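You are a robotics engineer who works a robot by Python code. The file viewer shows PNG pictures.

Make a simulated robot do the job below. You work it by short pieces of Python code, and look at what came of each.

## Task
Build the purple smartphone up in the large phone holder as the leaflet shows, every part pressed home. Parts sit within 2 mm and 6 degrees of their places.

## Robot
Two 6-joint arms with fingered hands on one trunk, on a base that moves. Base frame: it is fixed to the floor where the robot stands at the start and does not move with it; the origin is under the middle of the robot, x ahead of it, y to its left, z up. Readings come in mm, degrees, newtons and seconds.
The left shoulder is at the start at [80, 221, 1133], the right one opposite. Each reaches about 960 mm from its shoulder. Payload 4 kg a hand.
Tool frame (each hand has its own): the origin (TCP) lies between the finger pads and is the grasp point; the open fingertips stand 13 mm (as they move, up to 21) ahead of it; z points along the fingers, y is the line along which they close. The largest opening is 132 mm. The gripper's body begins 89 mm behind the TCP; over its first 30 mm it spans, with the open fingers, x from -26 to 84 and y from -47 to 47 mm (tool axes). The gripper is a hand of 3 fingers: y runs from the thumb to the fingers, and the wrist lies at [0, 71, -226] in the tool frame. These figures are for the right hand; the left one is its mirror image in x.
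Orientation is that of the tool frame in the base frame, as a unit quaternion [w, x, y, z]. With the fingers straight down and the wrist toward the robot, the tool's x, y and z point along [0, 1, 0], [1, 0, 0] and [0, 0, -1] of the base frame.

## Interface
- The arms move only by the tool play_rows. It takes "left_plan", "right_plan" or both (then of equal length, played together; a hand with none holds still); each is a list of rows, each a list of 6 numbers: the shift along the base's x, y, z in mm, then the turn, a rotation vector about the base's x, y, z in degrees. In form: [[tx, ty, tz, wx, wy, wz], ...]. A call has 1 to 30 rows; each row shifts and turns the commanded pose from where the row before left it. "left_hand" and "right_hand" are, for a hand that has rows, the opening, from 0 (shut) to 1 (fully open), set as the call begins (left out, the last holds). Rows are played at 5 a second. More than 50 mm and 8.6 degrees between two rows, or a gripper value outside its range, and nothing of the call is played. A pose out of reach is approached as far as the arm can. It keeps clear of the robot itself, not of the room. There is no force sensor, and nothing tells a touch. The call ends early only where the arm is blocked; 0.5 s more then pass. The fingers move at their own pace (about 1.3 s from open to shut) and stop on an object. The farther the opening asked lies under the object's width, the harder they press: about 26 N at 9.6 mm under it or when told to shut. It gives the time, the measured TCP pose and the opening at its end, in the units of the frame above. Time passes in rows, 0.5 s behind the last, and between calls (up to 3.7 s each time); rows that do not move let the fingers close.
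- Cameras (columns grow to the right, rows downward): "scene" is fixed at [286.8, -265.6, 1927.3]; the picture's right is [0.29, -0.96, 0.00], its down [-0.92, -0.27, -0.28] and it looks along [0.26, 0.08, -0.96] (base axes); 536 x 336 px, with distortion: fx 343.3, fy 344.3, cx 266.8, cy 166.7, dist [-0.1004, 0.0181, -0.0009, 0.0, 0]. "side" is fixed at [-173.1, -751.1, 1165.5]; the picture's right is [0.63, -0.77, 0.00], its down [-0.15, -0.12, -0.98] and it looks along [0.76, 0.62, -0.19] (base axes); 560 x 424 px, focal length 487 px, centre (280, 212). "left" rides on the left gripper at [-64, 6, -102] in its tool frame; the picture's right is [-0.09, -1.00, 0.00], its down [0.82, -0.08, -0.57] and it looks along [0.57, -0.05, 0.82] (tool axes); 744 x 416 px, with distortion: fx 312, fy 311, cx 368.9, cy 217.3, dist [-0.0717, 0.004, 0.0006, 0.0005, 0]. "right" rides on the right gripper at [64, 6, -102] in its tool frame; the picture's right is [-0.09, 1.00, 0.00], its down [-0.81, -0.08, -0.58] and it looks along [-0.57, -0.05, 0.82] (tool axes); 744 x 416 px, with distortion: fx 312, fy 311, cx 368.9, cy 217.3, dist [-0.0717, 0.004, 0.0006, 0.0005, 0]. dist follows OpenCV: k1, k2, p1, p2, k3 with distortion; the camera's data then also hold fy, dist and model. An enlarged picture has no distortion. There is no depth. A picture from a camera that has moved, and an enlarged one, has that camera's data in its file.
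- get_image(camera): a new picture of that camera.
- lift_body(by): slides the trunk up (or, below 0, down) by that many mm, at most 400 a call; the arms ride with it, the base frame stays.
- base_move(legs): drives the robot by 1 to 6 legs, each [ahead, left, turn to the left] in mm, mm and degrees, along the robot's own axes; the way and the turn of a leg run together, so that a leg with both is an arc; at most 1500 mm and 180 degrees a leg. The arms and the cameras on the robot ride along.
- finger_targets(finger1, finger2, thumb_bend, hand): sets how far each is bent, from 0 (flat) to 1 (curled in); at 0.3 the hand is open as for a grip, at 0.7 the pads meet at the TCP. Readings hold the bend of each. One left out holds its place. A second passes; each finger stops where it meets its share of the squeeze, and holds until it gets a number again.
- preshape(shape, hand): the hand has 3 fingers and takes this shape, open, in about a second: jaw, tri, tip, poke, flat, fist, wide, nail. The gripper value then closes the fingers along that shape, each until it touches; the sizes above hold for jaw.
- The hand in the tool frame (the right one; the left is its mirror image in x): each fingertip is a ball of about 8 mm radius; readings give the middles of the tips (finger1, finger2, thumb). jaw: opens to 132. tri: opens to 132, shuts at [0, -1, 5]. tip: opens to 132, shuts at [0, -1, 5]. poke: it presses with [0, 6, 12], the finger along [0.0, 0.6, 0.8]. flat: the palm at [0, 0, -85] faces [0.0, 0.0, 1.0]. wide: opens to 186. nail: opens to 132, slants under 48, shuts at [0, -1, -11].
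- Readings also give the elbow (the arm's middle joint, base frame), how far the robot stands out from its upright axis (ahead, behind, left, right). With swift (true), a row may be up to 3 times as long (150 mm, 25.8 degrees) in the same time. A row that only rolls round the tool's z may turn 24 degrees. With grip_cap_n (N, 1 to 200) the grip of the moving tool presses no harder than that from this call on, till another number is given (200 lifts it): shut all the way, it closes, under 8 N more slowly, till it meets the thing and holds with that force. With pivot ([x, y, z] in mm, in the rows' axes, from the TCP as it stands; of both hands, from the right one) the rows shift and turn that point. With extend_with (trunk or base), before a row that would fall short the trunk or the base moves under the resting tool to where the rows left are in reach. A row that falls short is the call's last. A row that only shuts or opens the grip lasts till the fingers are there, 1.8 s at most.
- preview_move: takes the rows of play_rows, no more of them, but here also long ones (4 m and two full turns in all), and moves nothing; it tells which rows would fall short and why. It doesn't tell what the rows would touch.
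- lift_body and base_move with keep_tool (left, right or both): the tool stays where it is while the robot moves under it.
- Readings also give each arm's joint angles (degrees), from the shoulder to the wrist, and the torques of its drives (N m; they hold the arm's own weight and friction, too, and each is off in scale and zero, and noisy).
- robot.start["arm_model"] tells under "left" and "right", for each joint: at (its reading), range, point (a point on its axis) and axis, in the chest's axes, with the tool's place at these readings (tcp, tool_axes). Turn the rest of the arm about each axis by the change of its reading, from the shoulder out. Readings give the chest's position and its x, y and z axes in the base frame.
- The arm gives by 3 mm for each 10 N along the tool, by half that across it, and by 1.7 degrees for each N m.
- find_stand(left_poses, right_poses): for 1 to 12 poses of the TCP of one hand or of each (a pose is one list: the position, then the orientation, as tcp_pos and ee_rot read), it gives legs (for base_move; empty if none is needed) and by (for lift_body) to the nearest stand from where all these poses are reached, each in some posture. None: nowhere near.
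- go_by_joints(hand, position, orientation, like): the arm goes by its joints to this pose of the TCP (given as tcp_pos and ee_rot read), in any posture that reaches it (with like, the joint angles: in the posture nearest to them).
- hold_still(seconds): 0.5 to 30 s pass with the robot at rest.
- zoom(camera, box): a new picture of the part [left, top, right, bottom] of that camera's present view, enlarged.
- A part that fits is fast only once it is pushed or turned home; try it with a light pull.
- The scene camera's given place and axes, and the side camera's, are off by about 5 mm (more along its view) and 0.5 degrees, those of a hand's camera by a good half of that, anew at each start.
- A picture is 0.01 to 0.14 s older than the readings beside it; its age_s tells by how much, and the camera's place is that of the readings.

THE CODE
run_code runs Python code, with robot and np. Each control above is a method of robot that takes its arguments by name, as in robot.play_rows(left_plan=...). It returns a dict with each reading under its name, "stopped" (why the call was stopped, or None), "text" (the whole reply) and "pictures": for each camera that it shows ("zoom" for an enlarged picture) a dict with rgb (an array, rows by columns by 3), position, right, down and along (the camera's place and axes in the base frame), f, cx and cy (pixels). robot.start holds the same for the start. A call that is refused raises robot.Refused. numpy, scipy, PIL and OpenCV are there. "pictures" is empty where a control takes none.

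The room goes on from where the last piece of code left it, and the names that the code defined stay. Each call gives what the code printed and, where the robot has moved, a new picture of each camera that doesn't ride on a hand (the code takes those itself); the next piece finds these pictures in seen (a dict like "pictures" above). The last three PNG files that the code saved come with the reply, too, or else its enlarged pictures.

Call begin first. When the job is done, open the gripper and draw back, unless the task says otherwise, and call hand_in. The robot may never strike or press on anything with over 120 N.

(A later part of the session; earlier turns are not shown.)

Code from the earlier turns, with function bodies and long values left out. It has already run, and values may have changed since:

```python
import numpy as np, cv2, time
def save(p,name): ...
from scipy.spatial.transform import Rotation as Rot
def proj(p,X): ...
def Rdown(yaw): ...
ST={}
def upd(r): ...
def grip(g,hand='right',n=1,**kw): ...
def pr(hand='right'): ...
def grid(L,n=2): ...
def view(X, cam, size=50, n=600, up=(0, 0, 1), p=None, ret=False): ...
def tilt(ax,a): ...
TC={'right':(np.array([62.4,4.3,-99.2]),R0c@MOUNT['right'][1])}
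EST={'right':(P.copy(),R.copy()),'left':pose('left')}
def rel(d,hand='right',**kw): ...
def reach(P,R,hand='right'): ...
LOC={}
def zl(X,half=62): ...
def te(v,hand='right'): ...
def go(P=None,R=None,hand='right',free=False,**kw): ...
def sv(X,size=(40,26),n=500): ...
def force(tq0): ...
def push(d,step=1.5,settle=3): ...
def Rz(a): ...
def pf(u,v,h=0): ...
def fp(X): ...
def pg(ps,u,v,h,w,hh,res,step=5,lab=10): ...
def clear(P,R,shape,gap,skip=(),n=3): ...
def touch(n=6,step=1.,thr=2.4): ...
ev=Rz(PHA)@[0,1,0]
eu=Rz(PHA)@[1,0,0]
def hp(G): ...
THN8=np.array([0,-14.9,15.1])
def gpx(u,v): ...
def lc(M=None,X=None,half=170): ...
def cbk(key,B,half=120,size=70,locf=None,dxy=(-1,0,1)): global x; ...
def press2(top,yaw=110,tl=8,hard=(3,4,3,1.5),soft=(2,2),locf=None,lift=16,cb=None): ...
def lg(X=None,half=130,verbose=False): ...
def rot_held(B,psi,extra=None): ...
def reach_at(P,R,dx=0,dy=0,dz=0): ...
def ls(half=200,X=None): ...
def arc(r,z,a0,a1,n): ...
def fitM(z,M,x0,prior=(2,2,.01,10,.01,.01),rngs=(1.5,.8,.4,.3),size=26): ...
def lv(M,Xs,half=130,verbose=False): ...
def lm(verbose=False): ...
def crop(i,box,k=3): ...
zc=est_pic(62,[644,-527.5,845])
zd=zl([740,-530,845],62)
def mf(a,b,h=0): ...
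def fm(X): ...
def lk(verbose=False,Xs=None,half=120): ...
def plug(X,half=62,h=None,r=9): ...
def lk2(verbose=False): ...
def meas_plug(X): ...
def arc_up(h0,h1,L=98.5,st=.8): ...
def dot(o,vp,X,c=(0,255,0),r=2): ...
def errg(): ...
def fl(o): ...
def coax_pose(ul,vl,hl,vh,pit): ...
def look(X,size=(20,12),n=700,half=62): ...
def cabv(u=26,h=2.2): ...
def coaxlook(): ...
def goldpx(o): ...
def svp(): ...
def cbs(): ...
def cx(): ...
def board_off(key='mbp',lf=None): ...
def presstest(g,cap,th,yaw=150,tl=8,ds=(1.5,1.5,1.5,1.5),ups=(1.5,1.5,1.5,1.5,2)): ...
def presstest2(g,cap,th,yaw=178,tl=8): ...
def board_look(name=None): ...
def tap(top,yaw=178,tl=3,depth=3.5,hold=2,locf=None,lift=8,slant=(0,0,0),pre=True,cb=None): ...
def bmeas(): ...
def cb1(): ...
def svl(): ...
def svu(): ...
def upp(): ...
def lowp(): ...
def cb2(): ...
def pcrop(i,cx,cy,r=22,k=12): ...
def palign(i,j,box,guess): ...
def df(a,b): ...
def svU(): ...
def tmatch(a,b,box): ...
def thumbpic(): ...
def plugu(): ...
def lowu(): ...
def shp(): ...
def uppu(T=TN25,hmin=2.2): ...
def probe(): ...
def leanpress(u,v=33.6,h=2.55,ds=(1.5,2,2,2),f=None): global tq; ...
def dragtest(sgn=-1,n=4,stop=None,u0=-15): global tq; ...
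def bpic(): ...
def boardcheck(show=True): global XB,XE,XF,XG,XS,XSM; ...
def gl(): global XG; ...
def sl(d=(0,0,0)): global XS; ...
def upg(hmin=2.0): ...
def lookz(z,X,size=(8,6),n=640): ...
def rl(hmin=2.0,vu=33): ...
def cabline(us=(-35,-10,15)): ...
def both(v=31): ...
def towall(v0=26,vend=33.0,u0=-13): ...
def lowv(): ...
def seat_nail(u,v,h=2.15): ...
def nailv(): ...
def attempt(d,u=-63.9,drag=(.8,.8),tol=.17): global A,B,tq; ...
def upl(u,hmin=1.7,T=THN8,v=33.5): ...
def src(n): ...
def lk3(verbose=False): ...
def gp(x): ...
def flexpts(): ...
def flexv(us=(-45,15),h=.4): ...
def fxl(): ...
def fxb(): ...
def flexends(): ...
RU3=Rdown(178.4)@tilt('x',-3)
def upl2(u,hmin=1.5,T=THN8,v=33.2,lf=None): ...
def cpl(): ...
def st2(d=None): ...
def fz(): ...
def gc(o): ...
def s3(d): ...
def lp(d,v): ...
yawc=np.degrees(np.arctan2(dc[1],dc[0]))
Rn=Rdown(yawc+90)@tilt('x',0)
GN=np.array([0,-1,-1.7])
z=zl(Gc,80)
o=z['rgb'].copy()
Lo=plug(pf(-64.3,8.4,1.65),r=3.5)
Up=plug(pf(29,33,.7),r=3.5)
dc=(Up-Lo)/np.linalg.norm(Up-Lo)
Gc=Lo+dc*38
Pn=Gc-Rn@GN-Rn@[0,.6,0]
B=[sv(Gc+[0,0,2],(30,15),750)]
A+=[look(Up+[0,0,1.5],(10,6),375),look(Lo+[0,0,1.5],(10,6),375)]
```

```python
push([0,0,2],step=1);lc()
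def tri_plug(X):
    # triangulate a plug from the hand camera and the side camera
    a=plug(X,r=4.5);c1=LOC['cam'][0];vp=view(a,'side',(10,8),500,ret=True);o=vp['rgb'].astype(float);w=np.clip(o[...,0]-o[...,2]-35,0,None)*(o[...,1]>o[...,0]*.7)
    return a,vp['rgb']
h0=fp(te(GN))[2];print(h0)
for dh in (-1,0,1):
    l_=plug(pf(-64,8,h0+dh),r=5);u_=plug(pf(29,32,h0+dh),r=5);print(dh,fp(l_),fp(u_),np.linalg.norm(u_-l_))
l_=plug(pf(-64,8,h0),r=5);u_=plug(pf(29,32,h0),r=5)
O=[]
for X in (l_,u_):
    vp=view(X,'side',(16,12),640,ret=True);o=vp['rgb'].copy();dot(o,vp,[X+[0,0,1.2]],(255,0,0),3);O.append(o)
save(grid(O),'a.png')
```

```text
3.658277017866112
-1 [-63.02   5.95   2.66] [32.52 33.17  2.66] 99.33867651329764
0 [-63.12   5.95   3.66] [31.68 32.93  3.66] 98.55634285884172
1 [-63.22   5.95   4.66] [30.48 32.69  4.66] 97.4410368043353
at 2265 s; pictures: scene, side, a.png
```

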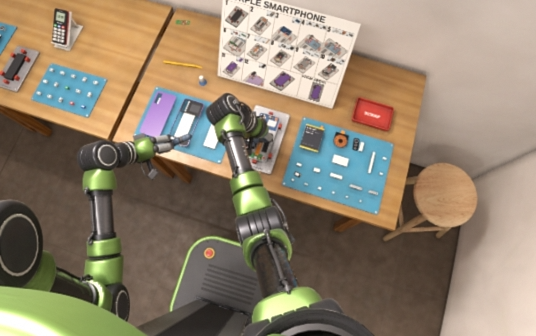

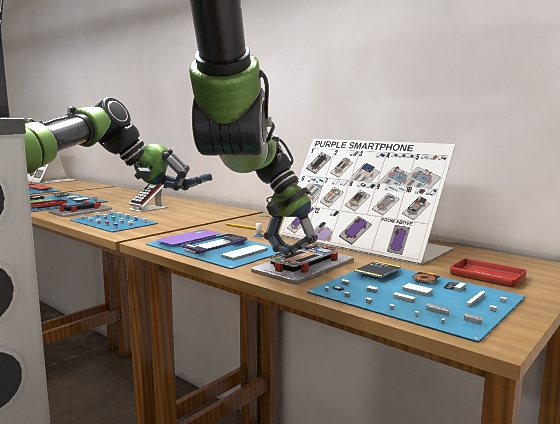

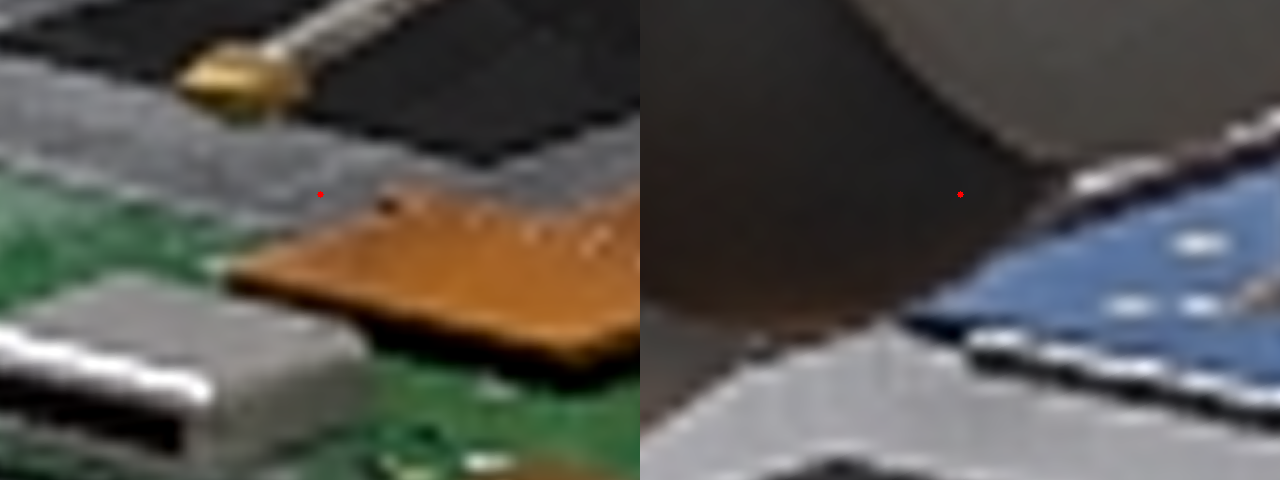

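```python
P,R=EST['right'];LT=R.T@(pf(-63.7,8.1,6.0)-P);HT=R.T@(pf(29.7,32.5,5.45)-P);print(LT,HT)
def cx_pose(l,h):
    d0=(HT-LT)/np.linalg.norm(HT-LT);d1=(h-l)/np.linalg.norm(h-l);R0=EST['right'][1]
    a=R0@d0;yw=np.degrees(np.arctan2(d1[1],d1[0])-np.arctan2(a[1],a[0]));R1=Rz(yw)@R0;a=R1@d0;R2=Rot.from_rotvec(np.cross(a,d1)).as_matrix()@R1
    return (l+h)/2-R2@(LT+HT)/2,R2
Pt,Rt=cx_pose(pf(-62.9,33.0,4.3),pf(33.5,33.0,4.0));print(reach(Pt,Rt)[0],clear(Pt,Rt,'nail',0,n=4),clear(Pt,Rt,'nail',6,n=4))
go(Pt+[0,0,2.5],Rt,step=5,astep=3);lc()
def cxm():
    l_=plug(te(LT),r=2.6);u_=plug(te(HT),r=2.6);print(fp(te(LT)),fp(te(HT)),'seen',fp(l_),fp(u_));return l_,u_
l_,u_=cxm();O=[]
for X in (te(LT),te(HT)):
    vp=view(X,'side',(16,12),500,ret=True);o=vp['rgb'].copy();dot(o,vp,[X+[0,0,1.2]],(255,0,0),3);O+=[o,look(X,(16,12),500)]
save(grid([o[:375] for o in O]),'a.png')
```

```text
[38.33 -1.33 -3.97] [-58.21  -1.41  -3.59]
10.5623547428049 [(0.6, 'floor', 'thn'), (1.7, 'wallL', 'f1n'), (5.2, 'cl3', 'f1'), (12.1, 'flex', 'th')] [(0.6, 'floor', 'thn'), (4.5, 'wallL', 'f1n'), (5.2, 'cl3', 'f1'), (10.3, 'flex', 'th')]
[-63.54  32.86   8.05] [32.99 32.6   7.46] seen [-64.91  31.6    8.05] [nan nan nan]
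at 2267 s; pictures: scene, side, a.png
```

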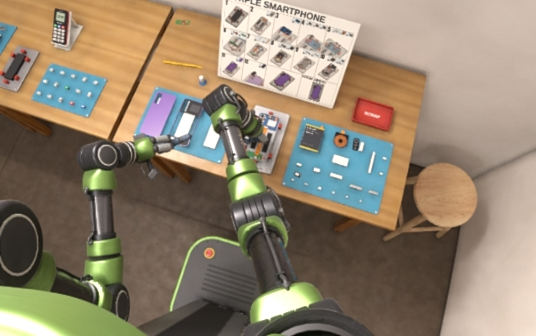

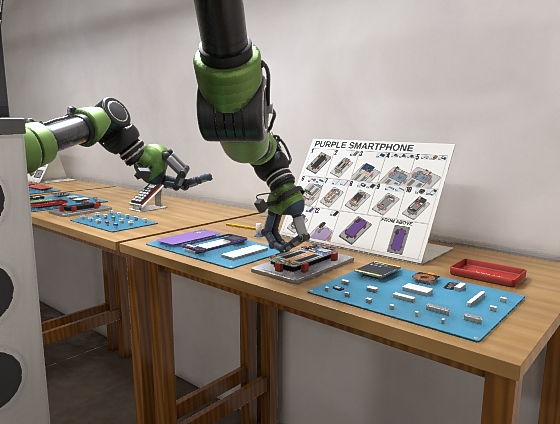

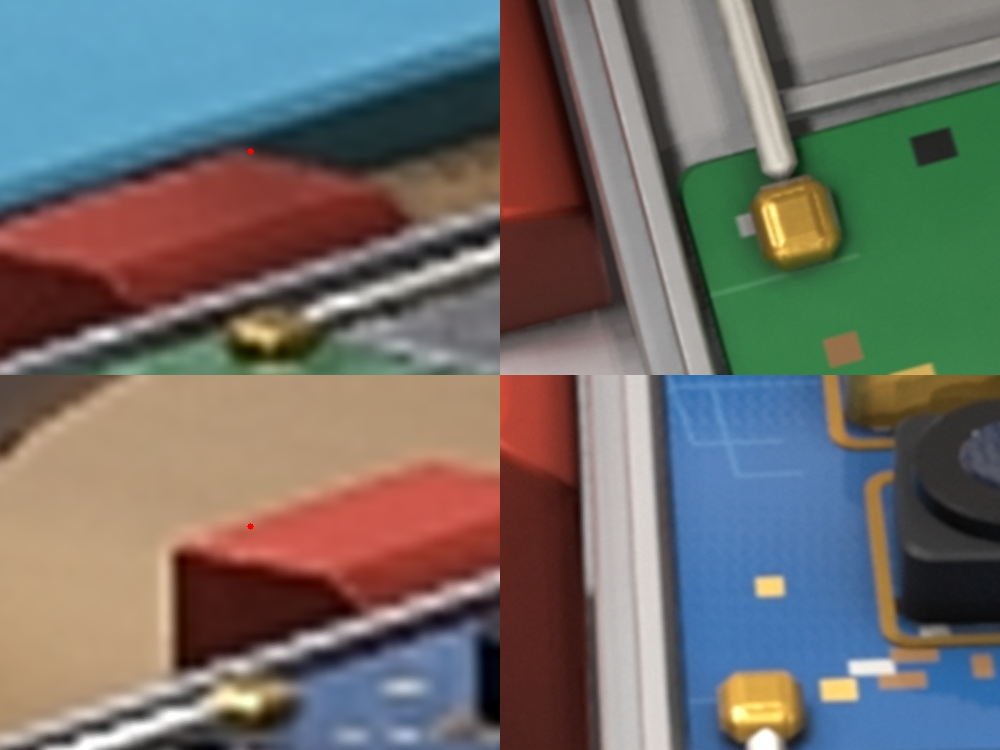

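```python
rel([0,0,18],step=6);upd(robot.preshape(shape='jaw',hand='right'));grip(.4,grip_cap_n=200)
go(pf(-30,28,24),Rdown(96),step=8);lc();save(grid(both(32)),'a.png')
def cxs():
    l_=plug(pf(-63.3,32.5,1.65),r=3.5);u_=plug(pf(33,33,1.65),r=2.6);print('low',fp(l_),'up',fp(u_));return fp(l_),fp(u_)
cxs()
```

```text
low [-63.66  31.24   1.65] up [32.94 32.42  1.65]
at 2272 s; pictures: scene, side, a.png
```

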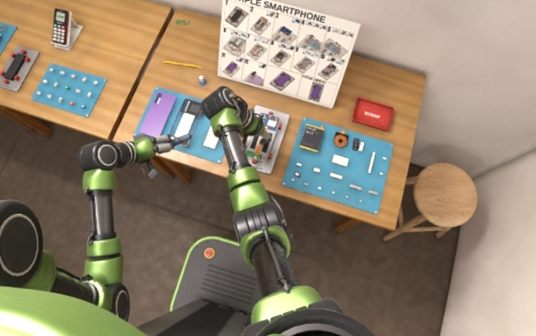

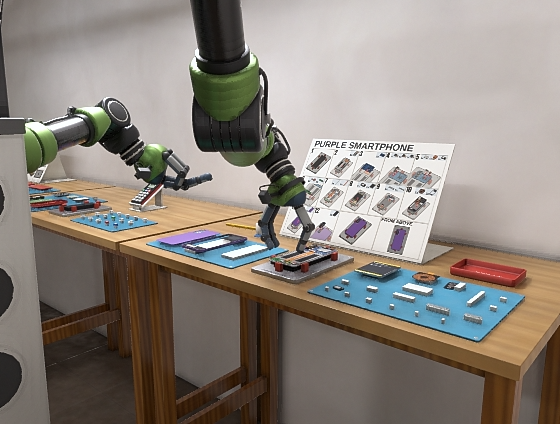

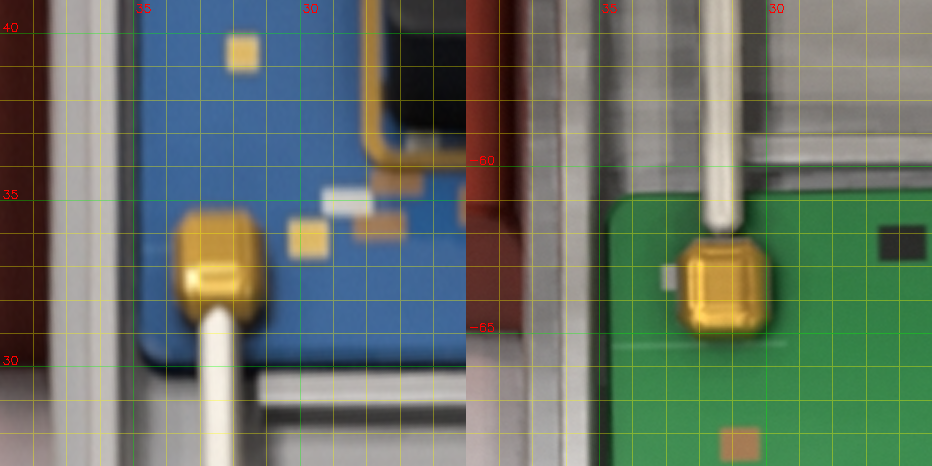

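```python
go(pf(-20,28,30),Rdown(140),step=10,astep=8,right_hand=.08,settle=0)
A=[];tq=ST['right_joint torques']
def cb(): upl2(33,hmin=2.0,v=32.8)
top=pf(-15,29.4,2.25);Pp=top-RU3@THN8;go(Pp+[0,0,8],RU3,step=8,astep=8);ls();tq=ST['right_joint torques'];cb()
tap(top,178.4,3,3.5,hold=2,lift=0,cb=cb,pre=False);cb();save(grid(A,3),'a.png')
```

```text
nail [-14.55  29.35   9.53] plug [33.  32.7  0.9] F 0.0
nail [-14.8   29.61   1.59] plug [32.83 32.75  0.9 ] F 8.3
tap F 8.2
nail [-14.76  29.33   3.51] plug [35.64 32.27  0.9 ] F 1.5
at 2281 s; pictures: scene, side, a.png
```

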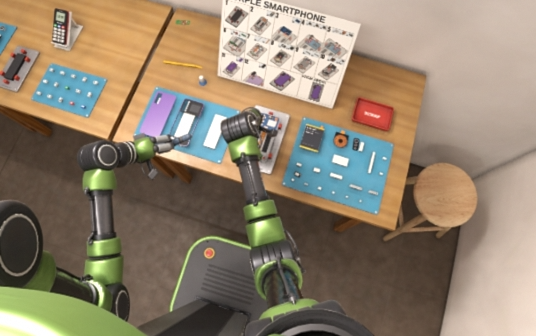

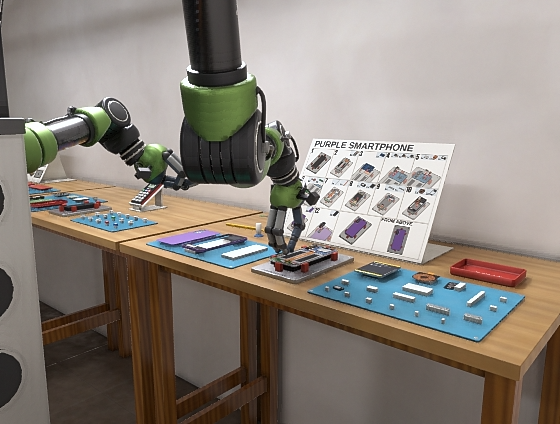

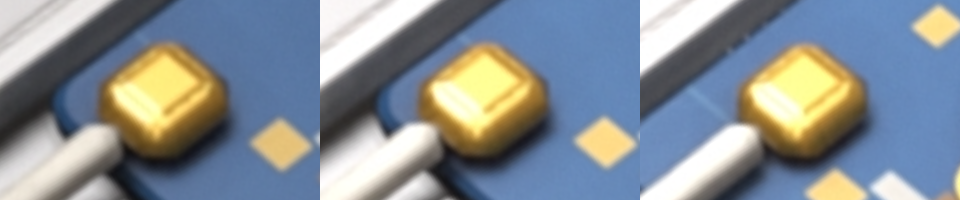

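```python
rel([0,0,14],step=6)
pics={k:v for k,v in globals().items() if isinstance(v,dict) and 'rgb' in v and 'position' in v}
lst={k:v for k,v in globals().items() if isinstance(v,list) and len(v) and isinstance(v[0],dict) and 'rgb' in v[0]}
for k,v in lst.items():
    for i,p in enumerate(v): pics['%s[%d]'%(k,i)]=p
for k,p in pics.items():
    for nm_,X in (('far',[739.2,-530.7,845]),('near',[645.2,-528.3,845])):
        try:
            uv=proj(p,np.array([X]))[0];d=np.array(X)-p['position']
            if 0<uv[0]<p['rgb'].shape[1] and 0<uv[1]<p['rgb'].shape[0] and d@p['along']>0 and np.linalg.norm(d)/p['f']<.2: print(k,nm_,'mm/px',round(np.linalg.norm(d)/p['f'],3),'dep',round(np.degrees(np.arcsin(-d[2]/np.linalg.norm(d))),1),'az',round(np.degrees(np.arctan2(d[1],d[0])),1))
        except Exception as e: pass
save(grid([lookz(zd,[739.2,-530.7,845],(6,6),720),lookz(zc,[645.2,-528.3,845],(6,6),720)]),'a.png')
```

```text
zc near mm/px 0.077 dep 80.4 az -15.5
zd far mm/px 0.095 dep 49.1 az -4.2
zs[1] far mm/px 0.092 dep 62.4 az 0.4
zz[1] far mm/px 0.117 dep 49.1 az -4.2
depression 49.1 azimuth -4.2 dist 177.0
depression 80.4 azimuth -15.5 dist 136.0
at 2282 s; pictures: scene, side, a.png
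```

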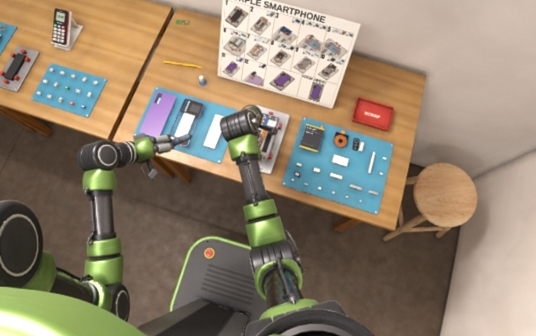

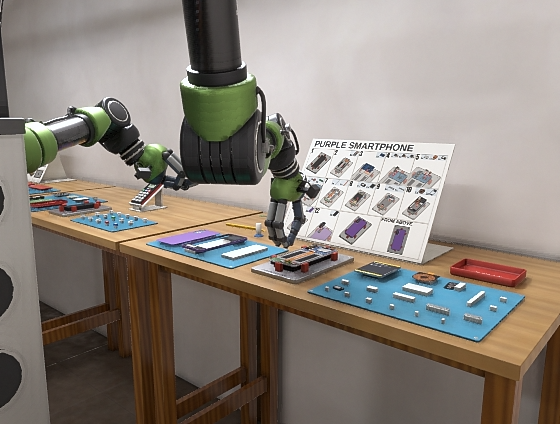

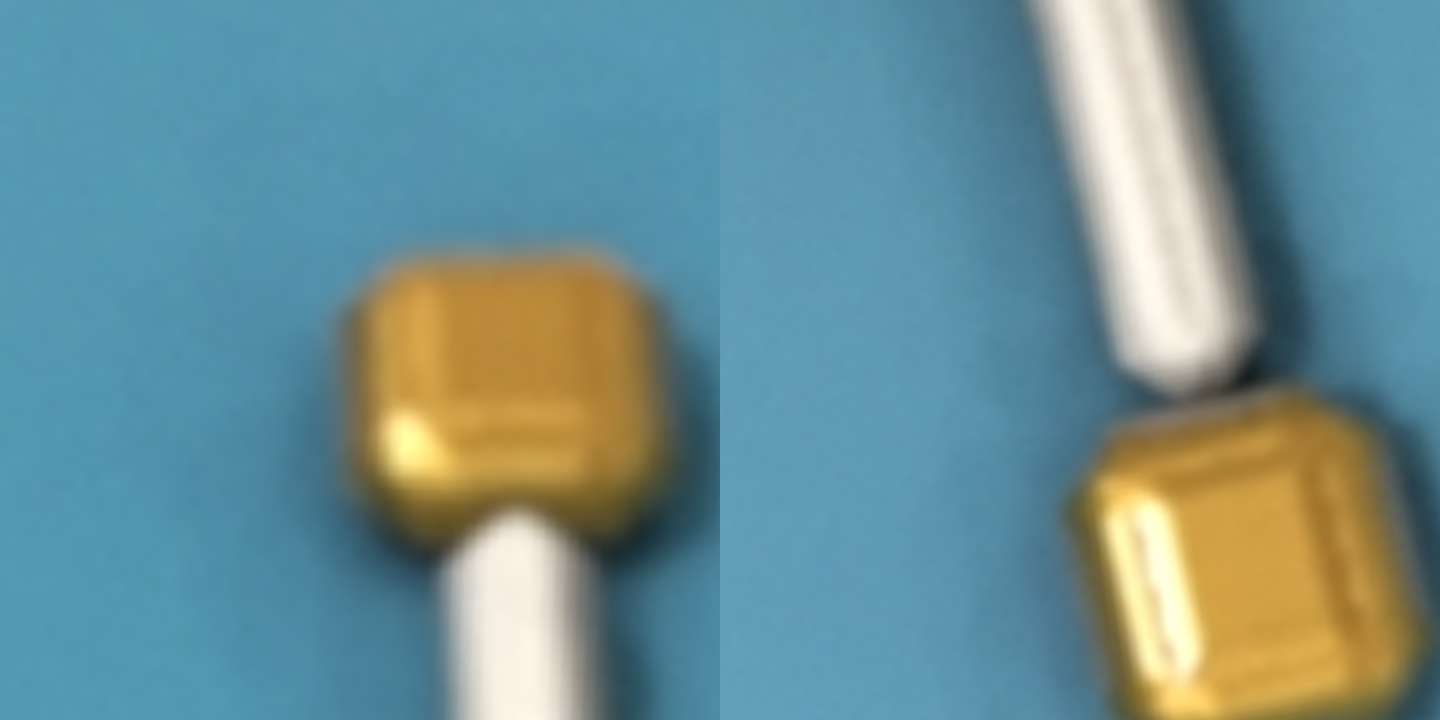

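```python
go(pf(-17,31,34),Rdown(130),step=10,astep=8,right_hand=.5,settle=0);go(pf(-17,31,33.5),Rdown(88.4),step=10,astep=8);lc()
u_=plug(pf(35.3,32,1.65),r=2.2);print(fp(u_));zn=zl(u_,62)
def prof(z,X,n=720):
    o=lookz(z,X,(6,6),n).astype(float);g=(o[...,0]-o[...,2]);m=g>50;ys,xs_=np.nonzero(m);cx=(xs_.min()+xs_.max())//2
    return o.astype(np.uint8),o[:,cx-12:cx+22].mean(1),cx
o1,p1,c1=prof(zd,[739.2,-530.7,845]);o2,p2,c2=prof(zn,u_)
for p in (p1,p2):
    g=p[:,0]-p[:,2];gs=cv2.GaussianBlur(g[:,None],(0,0),3)[:,0];d=np.gradient(gs);i0=d.argmax();b=np.gradient(cv2.GaussianBlur(p[:,2][:,None],(0,0),3)[:,0]);i1=i0+200+b[i0+200:i0+330].argmax();print(i0,i1,(i1-i0)/120)
def cen(o,cx,i0): return np.roll(np.roll(o,360-cx,1),200-i0,0)
I=[np.gradient(cv2.GaussianBlur((p[:,0]-p[:,2])[:,None],(0,0),3)[:,0]).argmax() for p in (p1,p2)]
o=grid([cen(o1,c1,I[0]),cen(o2,c2,I[1])]).copy()
for y in range(200,600,60): cv2.line(o,(0,y),(1440,y),(255,0,0),1)
save(o,'a.png')
```

```text
[35.6  31.98  1.65]
depression 49.1 azimuth -4.2 dist 177.0
depression 48.7 azimuth -3.4 dist 174.0
255 515 2.1666666666666665
226 537 2.591666666666667
at 2286 s; pictures: scene, side, a.png
```

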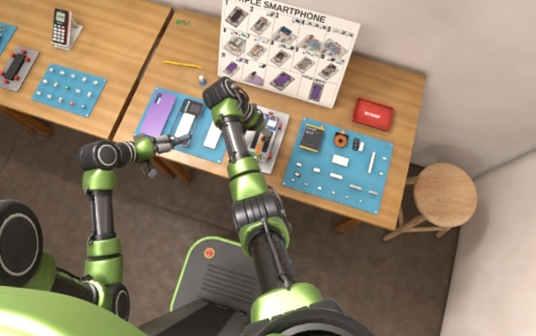

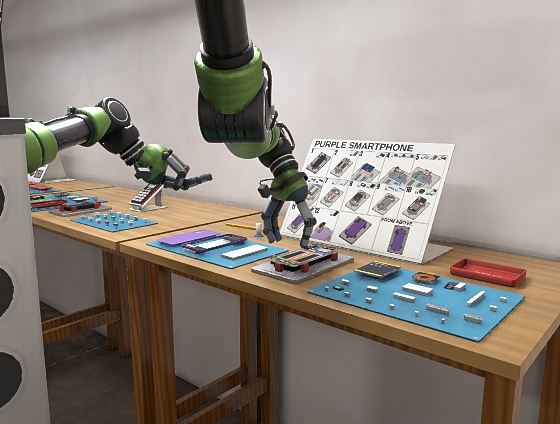

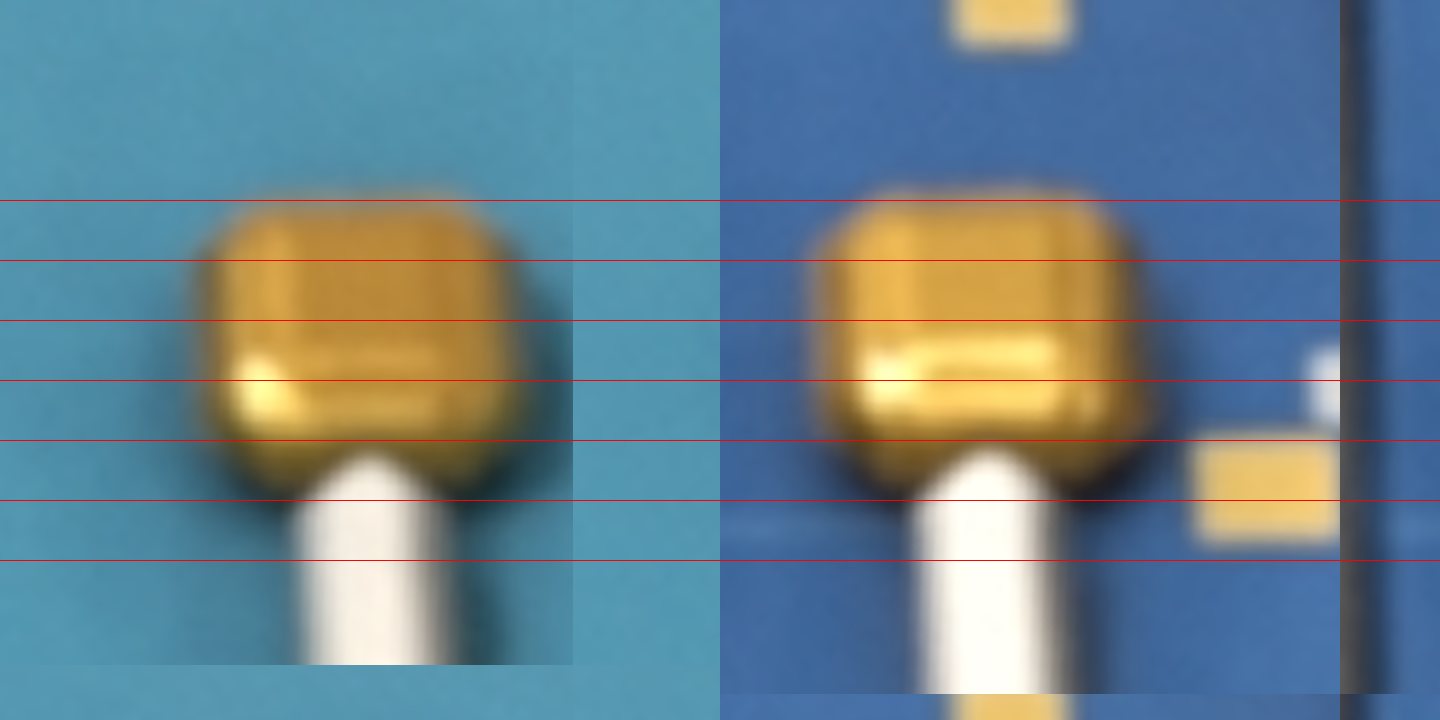

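```python
def camgo(X,dep,dist,az=88.4,lookoff=0):
    # put the hand camera at this depression, azimuth and distance from X; the hand leans so that X is under the picture's middle
    d=Rz(az)@np.array([np.cos(np.radians(dep)),0,-np.sin(np.radians(dep))]);C=np.array(X)-d*dist
    R=Rdown(az+90)@tilt('y',-(55-dep)-lookoff);return C-R@TC['right'][0],R
O=[];ZS=[]
for X in (pf(-61,31,1.65),pf(35.6,32,1.65)):
    P,R=camgo(X,32,125,lookoff=14);print(fp(P),reach(P,R)[0],clear(P,R,'jaw',100,n=2),R[:,2])
```

```text
[-56.7   33.45  26.16] 14.559039024198853 [(10.1, 'wallL', 'thn'), (11.9, 'floor', 'thn')] [ 0.02  0.6  -0.8 ]
[39.9  34.45 26.16] 7.3712605187685085 [(4.6, 'floor', 'f1n'), (5.0, 'wallL', 'f1n')] [ 0.02  0.6  -0.8 ]
at 2286 s; pictures: none, as the robot has not moved
```

```python
X=pf(-61,31,1.65);P,R=camgo(X,32,128,lookoff=12);P=P+[0,0,3]
go(pf(-40,30,55),Rdown(135),step=12,astep=8,right_hand=.7,settle=0);go(P+[0,0,20],R,step=12,astep=8,settle=0);go(P,R,step=8);lg(verbose=True)
l_=plug(X,r=3);print(fp(l_));zside=zl(l_,62);o=lookz(zside,l_+eu*1.5,(10,5),1400);save(o,'a.png')
```

```text
loc n 42 [ 0.84  0.3  -0.24  0.03 -0.03  0.  ] res 0.012
[-60.98  31.35   1.65]
depression 33.3 azimuth 87.8 dist 130.0
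at 2291 s; pictures: scene, side, a.png
```

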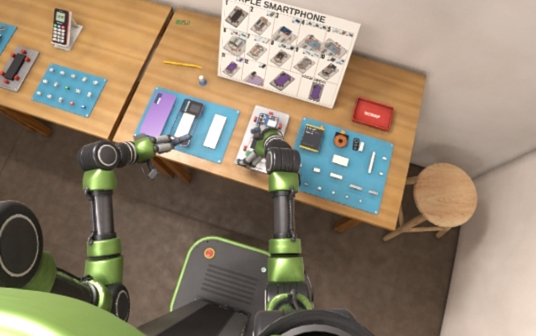

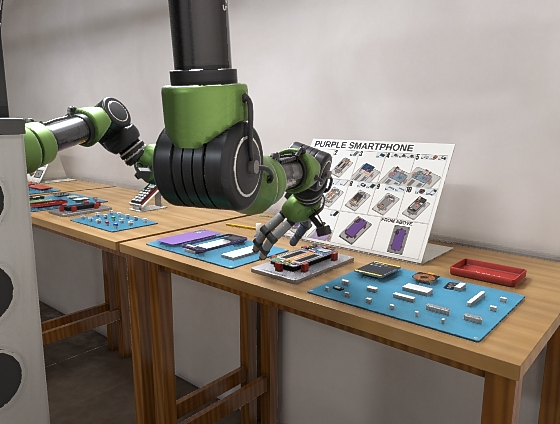

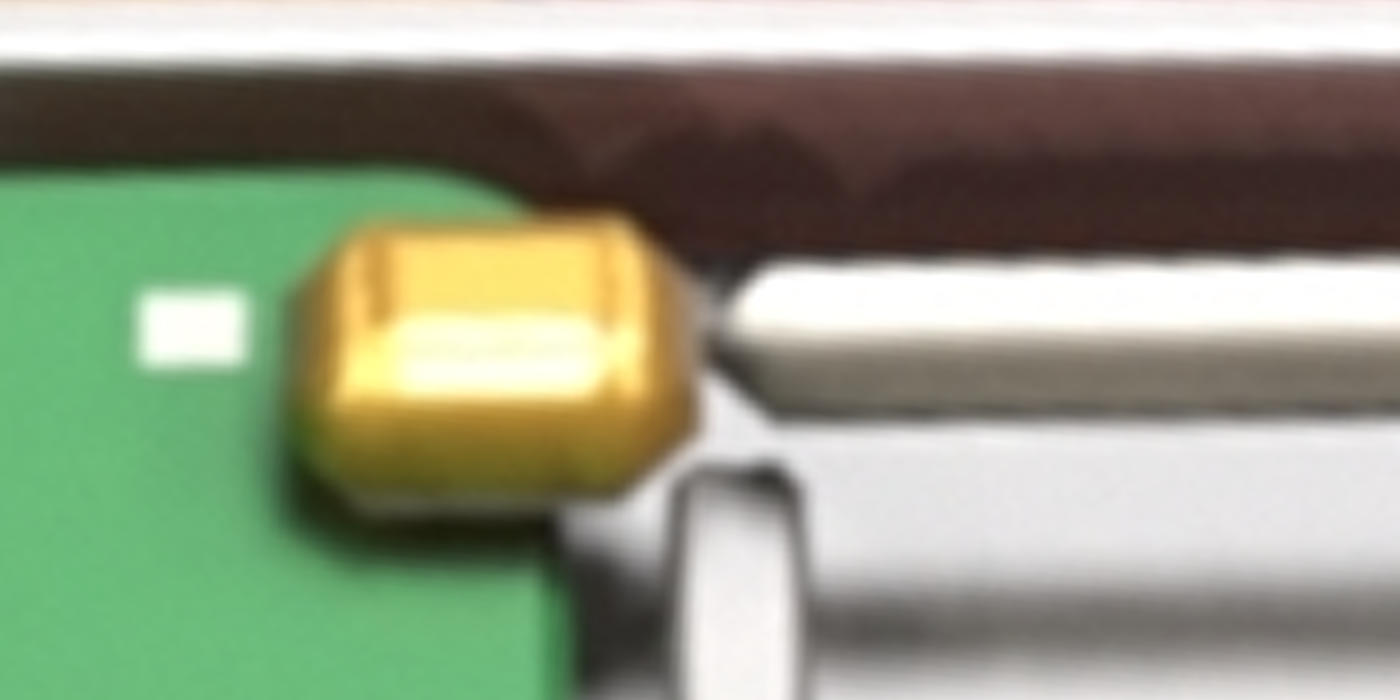

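```python
rel([0,0,15],step=8,settle=0)
top=pf(-22,29.3,2.45);Pp=top-RU3@THN8
go(Pp+[0,0,22],RU3,step=10,astep=8,right_hand=.08);go(Pp+[0,0,8],RU3,step=6);ls();go(Pp+[0,0,2],RU3,step=4);ls();tq=ST['right_joint torques']
def cw(hmin=2.3):
    keep=EST['right'];EST['right']=(keep[0]+[0,0,max(0,hmin-fp(te(THN8))[2])],keep[1]);ls();t=fp(te(THN8));EST['right']=keep
    q=plug(pf(CW[0],CW[1],1.7),r=2.3);q=fp(q);CW[:]=q[:2];A.append(look(pf(34,32.5,1.7),(10,6),320));print('nail',t,'up',q[:2],'cable',cabline((5,25)).round(2),'F',round(force(tq),1));return q
CW=[35.6,32];A=[];cw();push(list((top-te(THN8))*[.7,.7,1]),step=1);push([0,0,-1.0]);cw()
for k in range(4):
    d=np.clip(np.array([33.7,32.8])-CW,-.9,.9);push(list(eu*d[0]+ev*d[1]*.7),step=.6,settle=2);cw()
save(grid(A,3),'a.png')
```

```text
nail [-21.65  28.53   5.21] up [35.38 31.92] cable [31.75 31.71] F 0.0
nail [-21.79  29.45   1.8 ] up [35.35 31.99] cable [31.76 31.88] F 1.7
nail [-22.1   29.48   2.46] up [35.25 31.97] cable [31.82 31.68] F 5.8
nail [-23.72  30.41   0.93] up [33.82 32.88] cable [32.81 32.89] F 3.1
nail [-23.7   30.6    1.63] up [33.89 33.25] cable [33.04 32.98] F 1.4
nail [-23.69  30.6    1.63] up [33.87 33.23] cable [33.05 32.86] F 2.3
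at 2302 s; pictures: scene, side, a.png
```

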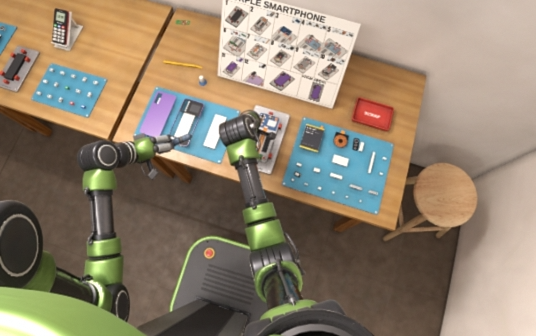

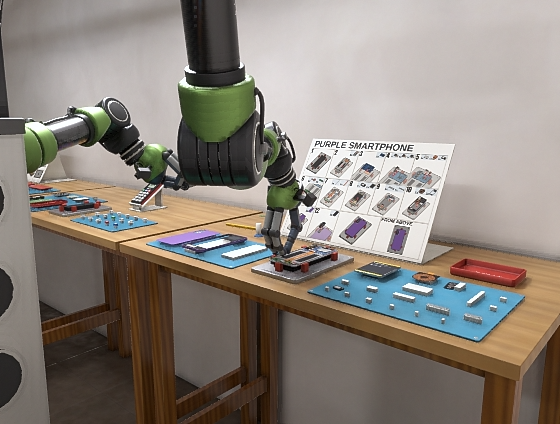

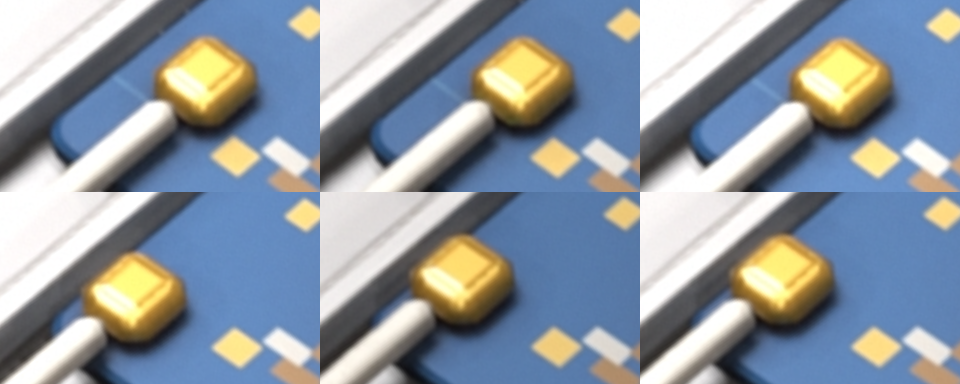

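```python
A=[]
for k in range(6):
    push(list(-eu*.1+[0,0,-1.1]),step=1.1,settle=1);cw()
save(grid(A,3),'a.png')
```

```text
nail [-23.7   30.69   1.55] up [33.86 33.28] cable [33.07 33.17] F 2.2
nail [-23.54  30.73   1.32] up [33.74 33.27] cable [33.05 33.09] F 6.5
nail [-22.43  30.64   0.65] up [33.74 33.25] cable [33.   32.94] F 8.8
nail [-22.62  30.86   0.54] up [33.87 33.23] cable [32.99 32.58] F 10.3
nail [-23.1   30.81   1.13] up [33.89 33.25] cable [33.06 33.09] F 12.7
nail [-22.62  30.87   0.61] up [33.99 33.28] cable [32.66 32.53] F 12.3
at 2312 s; pictures: scene, side, a.png
```

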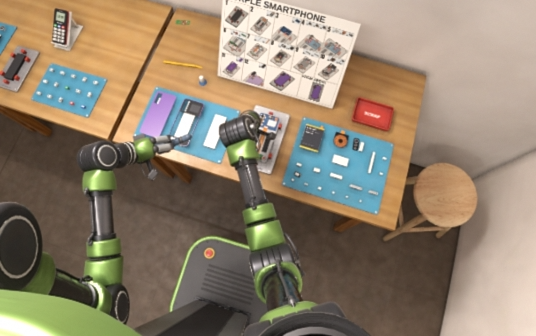

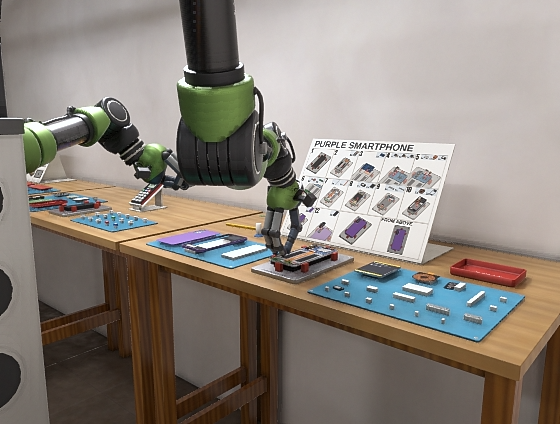

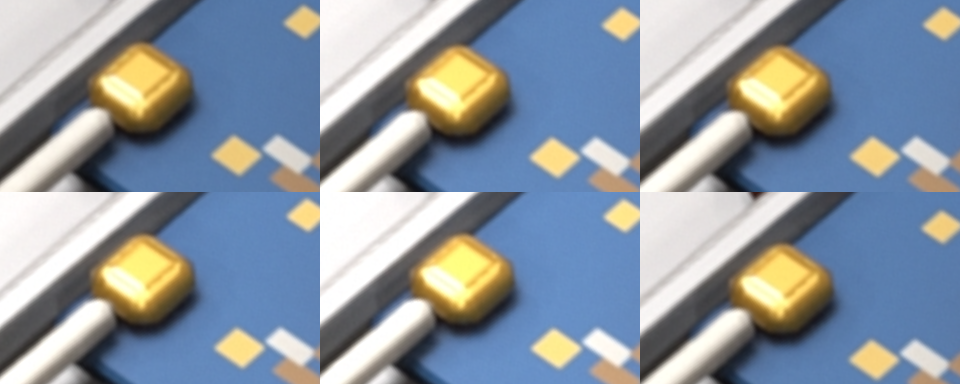

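```python
A=[]
for k in range(6):
    push(list(eu*.05+[0,0,1.3]),step=.65,settle=1);cw()
push([0,0,2.5],step=.6,settle=2);cw();push([0,0,3],step=1,settle=1);cw()
save(grid(A,4),'a.png')
```

```text
nail [-23.03  30.98   1.07] up [34.56 33.47] cable [33.07 33.04] F 10.5
nail [-23.61  30.95   1.55] up [34.51 33.42] cable [33.59 33.26] F 10.8
nail [-23.19  30.87   1.61] up [34.49 33.37] cable [33.2  33.35] F 10.6
nail [-23.13  30.87   1.52] up [34.44 33.39] cable [33.14 33.28] F 7.7
nail [-23.69  30.91   1.85] up [34.38 33.44] cable [33.22 33.06] F 5.3
nail [-23.39  30.37   1.63] up [34.08 32.71] cable [32.68 32.51] F 3.6
nail [-23.81  30.44   4.12] up [33.43 32.56] cable [32.48 32.57] F 0.9
nail [-23.63  29.99   6.33] up [33.49 32.49] cable [32.43 32.52] F 1.2
at 2329 s; pictures: scene, side, a.png
```

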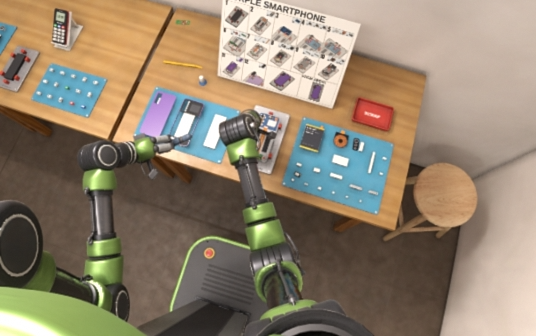

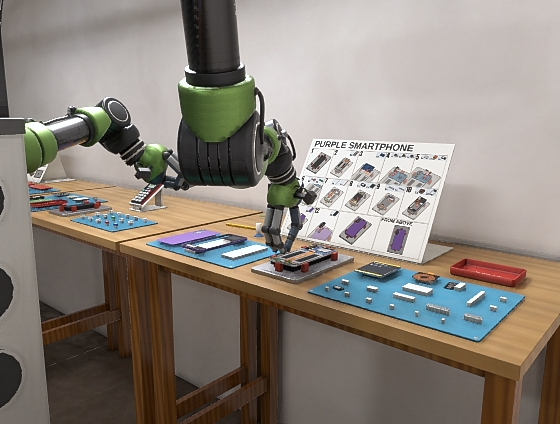

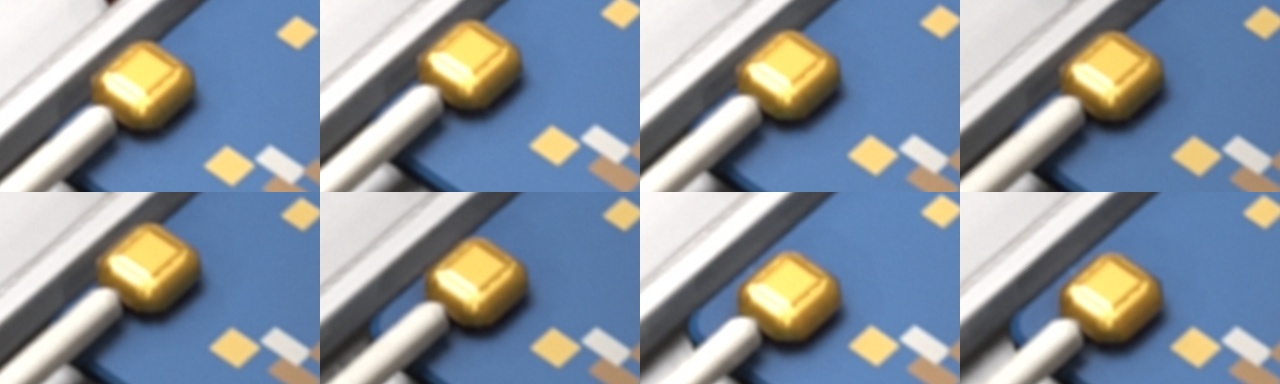

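```python
rel([0,0,6],step=6);top=pf(-56,0,.8);Pp=top-RU3@THN8;print(clear(Pp,RU3,'jaw',10.5,n=4))
R5=Rdown(178.4)@tilt('x',-7);Pp=top-R5@THN8;print(clear(Pp,R5,'jaw',10.5,n=4),clear(Pp-eu*3,R5,'jaw',10.5,n=4))
go(Pp+[0,0,12],R5,step=10);ls();go(Pp+[0,0,3],R5,step=4);ls();tq=ST['right_joint torques'];push(list((top-te(THN8))*[.8,.8,1]),step=1)
def fw():
    keep=EST['right'];ls();t=fp(te(THN8));o=pg([zl(pf(34,0,2),62)],34,0,2.3,20,14,.04,1,5);EST['right']=keep;print(t,round(force(tq),1));return o
A=[fw()]
for s in (1.6,.8,.8,.8): push(list(-eu*s),step=.6,settle=2);A.append(fw())
push(list(eu*3),step=1,settle=1);A.append(fw());save(grid(A,3),'a.png')
```

```text
[(0.5, 'cl6', 'f1n'), (0.6, 'flex', 'thn'), (0.9, 'flex_l', 'th'), (0.9, 'floor', 'thn')]
[(0.6, 'flex', 'thn'), (0.9, 'floor', 'thn'), (1.1, 'flex_l', 'th'), (1.7, 'cl6', 'f2n')] [(-1.4, 'flex_l', 'thn'), (0.6, 'flex', 'thn'), (0.6, 'gb', 'thn'), (0.9, 'floor', 'thn')]
[-56.02  -0.17   0.54] 0.5
[-56.89  -0.37   0.27] 1.5
[-57.94  -0.5    0.41] -0.2
[-58.58  -0.6    0.42] 2.7
[-59.7   -0.32   0.42] 2.0
[-57.83   0.07   0.09] 0.2
at 2339 s; pictures: scene, side, a.png
```

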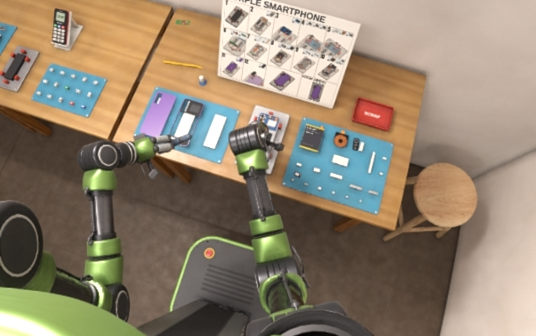

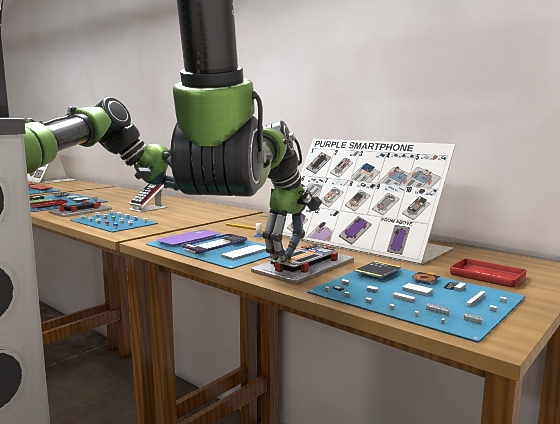

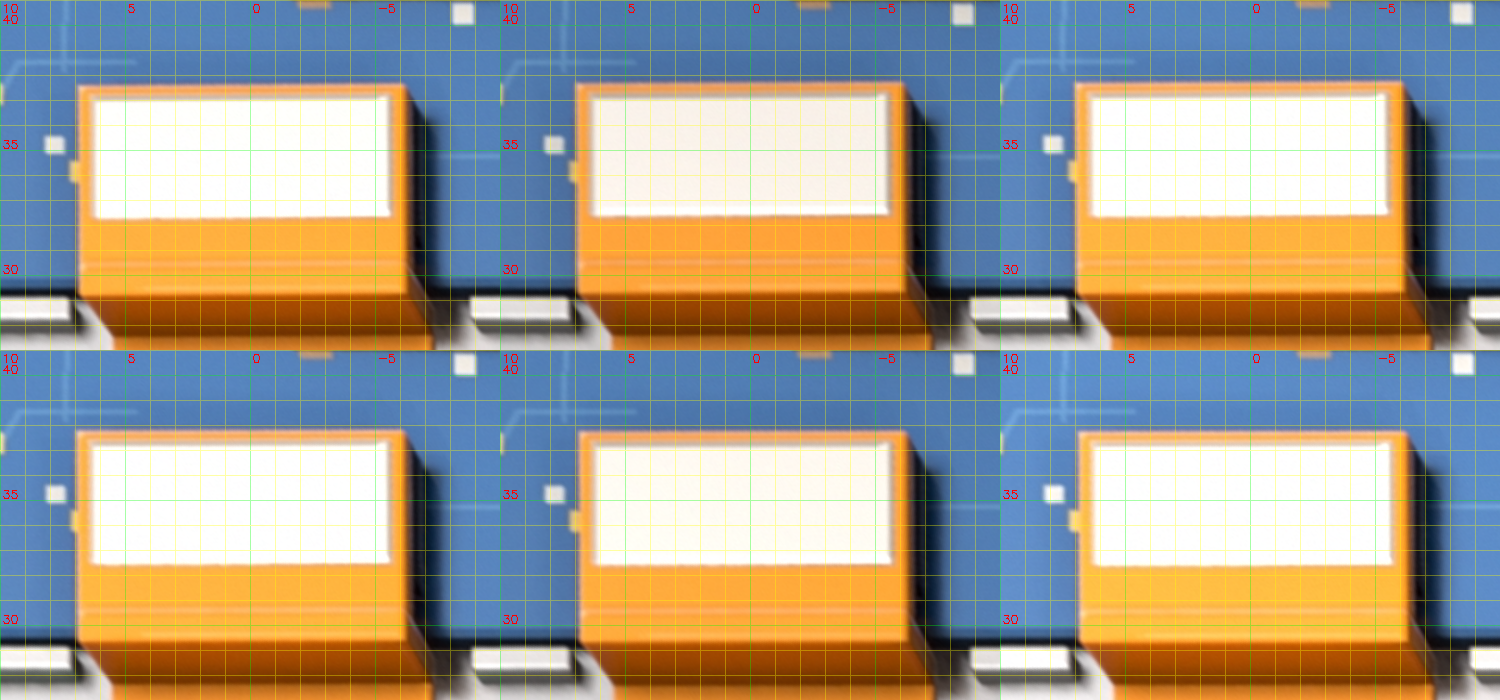

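```python
push([0,0,3],step=1,settle=0);rel([0,0,8],step=5)
R5=Rdown(178.4)@tilt('x',-4.5);top=pf(-2,29.6,2.5);Pp=top-R5@THN8;print(clear(Pp-[0,0,1],R5,'jaw',10.5,n=3),clear(Pp-eu*22-[0,0,1],R5,'jaw',10.5,n=3),clear(Pp-eu*53-[0,0,1],R5,'jaw',10.5,n=3))
go(Pp+[0,0,9],R5,step=12);ls();go(Pp+[0,0,2],R5,step=4);ls();tq=ST['right_joint torques'];push(list((top-te(THN8))*[.7,.7,1]),step=1);push([0,0,-1.1])
A=[];q=upl2(33.5,v=32.5);uu=33.5
for k in range(7):
    s=2.5 if k<2 else 4.
    push(list(-eu*s-ev*.08+[0,0,(-.6 if k==2 else 0)+np.clip((force(tq)-2.5)*.15,-.25,.25)]),step=1,settle=1);q=upl2(uu-s,v=32.3)
    if q is None: break
    if k>1 and q[0]>uu-.5: print('not moving');break
    uu=q[0]
save(grid((A+A[-1:]*8)[:8],4),'a.png')
```

```text
off by [-1.55 -0.78 -2.9 ] [-0.05 -0.07  0.  ] [-29.2, 5.8, 0.0, 92.0, -17.2, -69.4, -147.1]
[(1.1, 'wallL', 'thn'), (1.6, 'floor', 'thn'), (7.8, 'flex', 'f1n')] [(0.8, 'cl3', 'f2n'), (1.1, 'wallL', 'thn'), (1.6, 'floor', 'thn')] [(1.1, 'wallL', 'thn'), (1.6, 'floor', 'thn'), (2.4, 'wallB', 'f1n')]
nail [-1.84 29.62  2.  ] plug [33.79 32.91  0.9 ] F -1.4
nail [-3.34 29.68  2.43] plug [32.66 32.92  0.9 ] F 2.5
nail [-6.11 30.23  1.58] plug [28.36 33.25  0.9 ] F 1.0
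nail [-9.83 29.98  1.33] plug [25.54 33.08  0.9 ] F 1.2
nail [-13.01  29.33   1.31] plug [25.2  33.03  0.9 ] F 0.8
not moving
at 2352 s; pictures: scene, side, a.png
```

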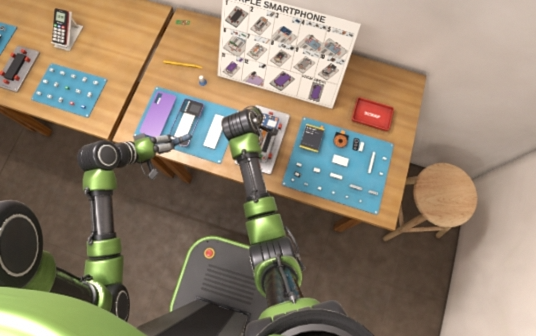

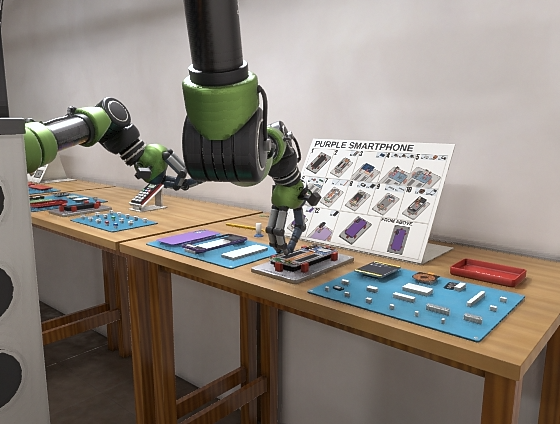

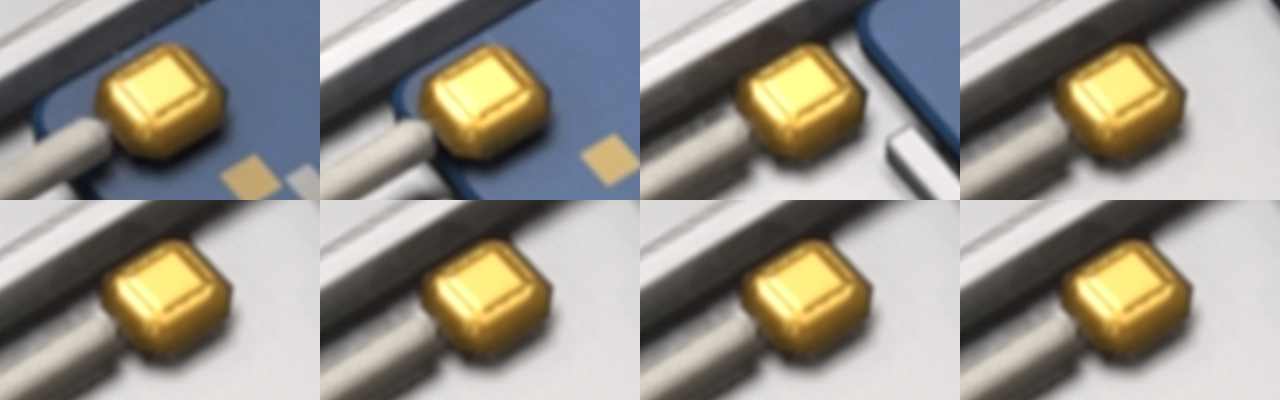

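```python
def stroke(u0,u1,uu,v=29.5,h=2.1,stop=-20):
    global tq
    top=pf(u0,v,h);Pp=top-R5@THN8
    push([0,0,3],step=1,settle=0);go(Pp+[0,0,7],R5,step=10);lg();go(Pp+[0,0,2],R5,step=4);lg();tq=ST['right_joint torques'];push(list((top-te(THN8))*[.7,.7,1]),step=1);push([0,0,-1.1])
    q=upl2(uu,lf=lg,v=32.5);uu=q[0];c=u0;k=0
    while c>u1+.5 and uu>stop+.7:
        s=min(3.5,c-u1,uu-stop);c-=s;k+=1
        push(list(-eu*s+ev*np.clip(v-fp(te(THN8))[1],-.3,.3)+[0,0,np.clip((force(tq)-2.5)*.15,-.25,.25)]),step=1,settle=1);q=upl2(uu-s*.8,v=q[1],lf=lg)
        if q is None: break
        if k>2 and q[0]>uu-.5: print('not moving');break
        uu=q[0]
    return uu
A=[];uu=stroke(-52,-75,25.2);save(grid((A+A[-1:]*8)[:8],4),'a.png');save(sv(pf(-75,30,2),(60,30),1000),'b.png')
```

```text
nail [-52.06  29.89   1.86] plug [25.12 32.85  0.9 ] F 0.6
nail [-54.31  29.89   2.65] plug [25.57 33.04  0.9 ] F 4.6
nail [-59.14  29.31   1.09] plug [19.39 32.42  0.9 ] F 2.0
nail [-62.02  29.29   1.18] plug [17.67 32.33  0.9 ] F 3.6
nail [-65.96  29.18   1.61] plug [13.28 33.64  0.9 ] F 4.6
nail [-70.54  29.07   1.  ] plug [10.65 33.97  0.9 ] F 1.9
nail [-74.11  29.09   1.26] plug [ 7.66 33.49  0.9 ] F -0.4
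nail [-75.84  28.74   1.1 ] plug [ 7.33 33.58  0.9 ] F 3.1
not moving
at 2367 s; pictures: scene, side, a.png, b.png
```

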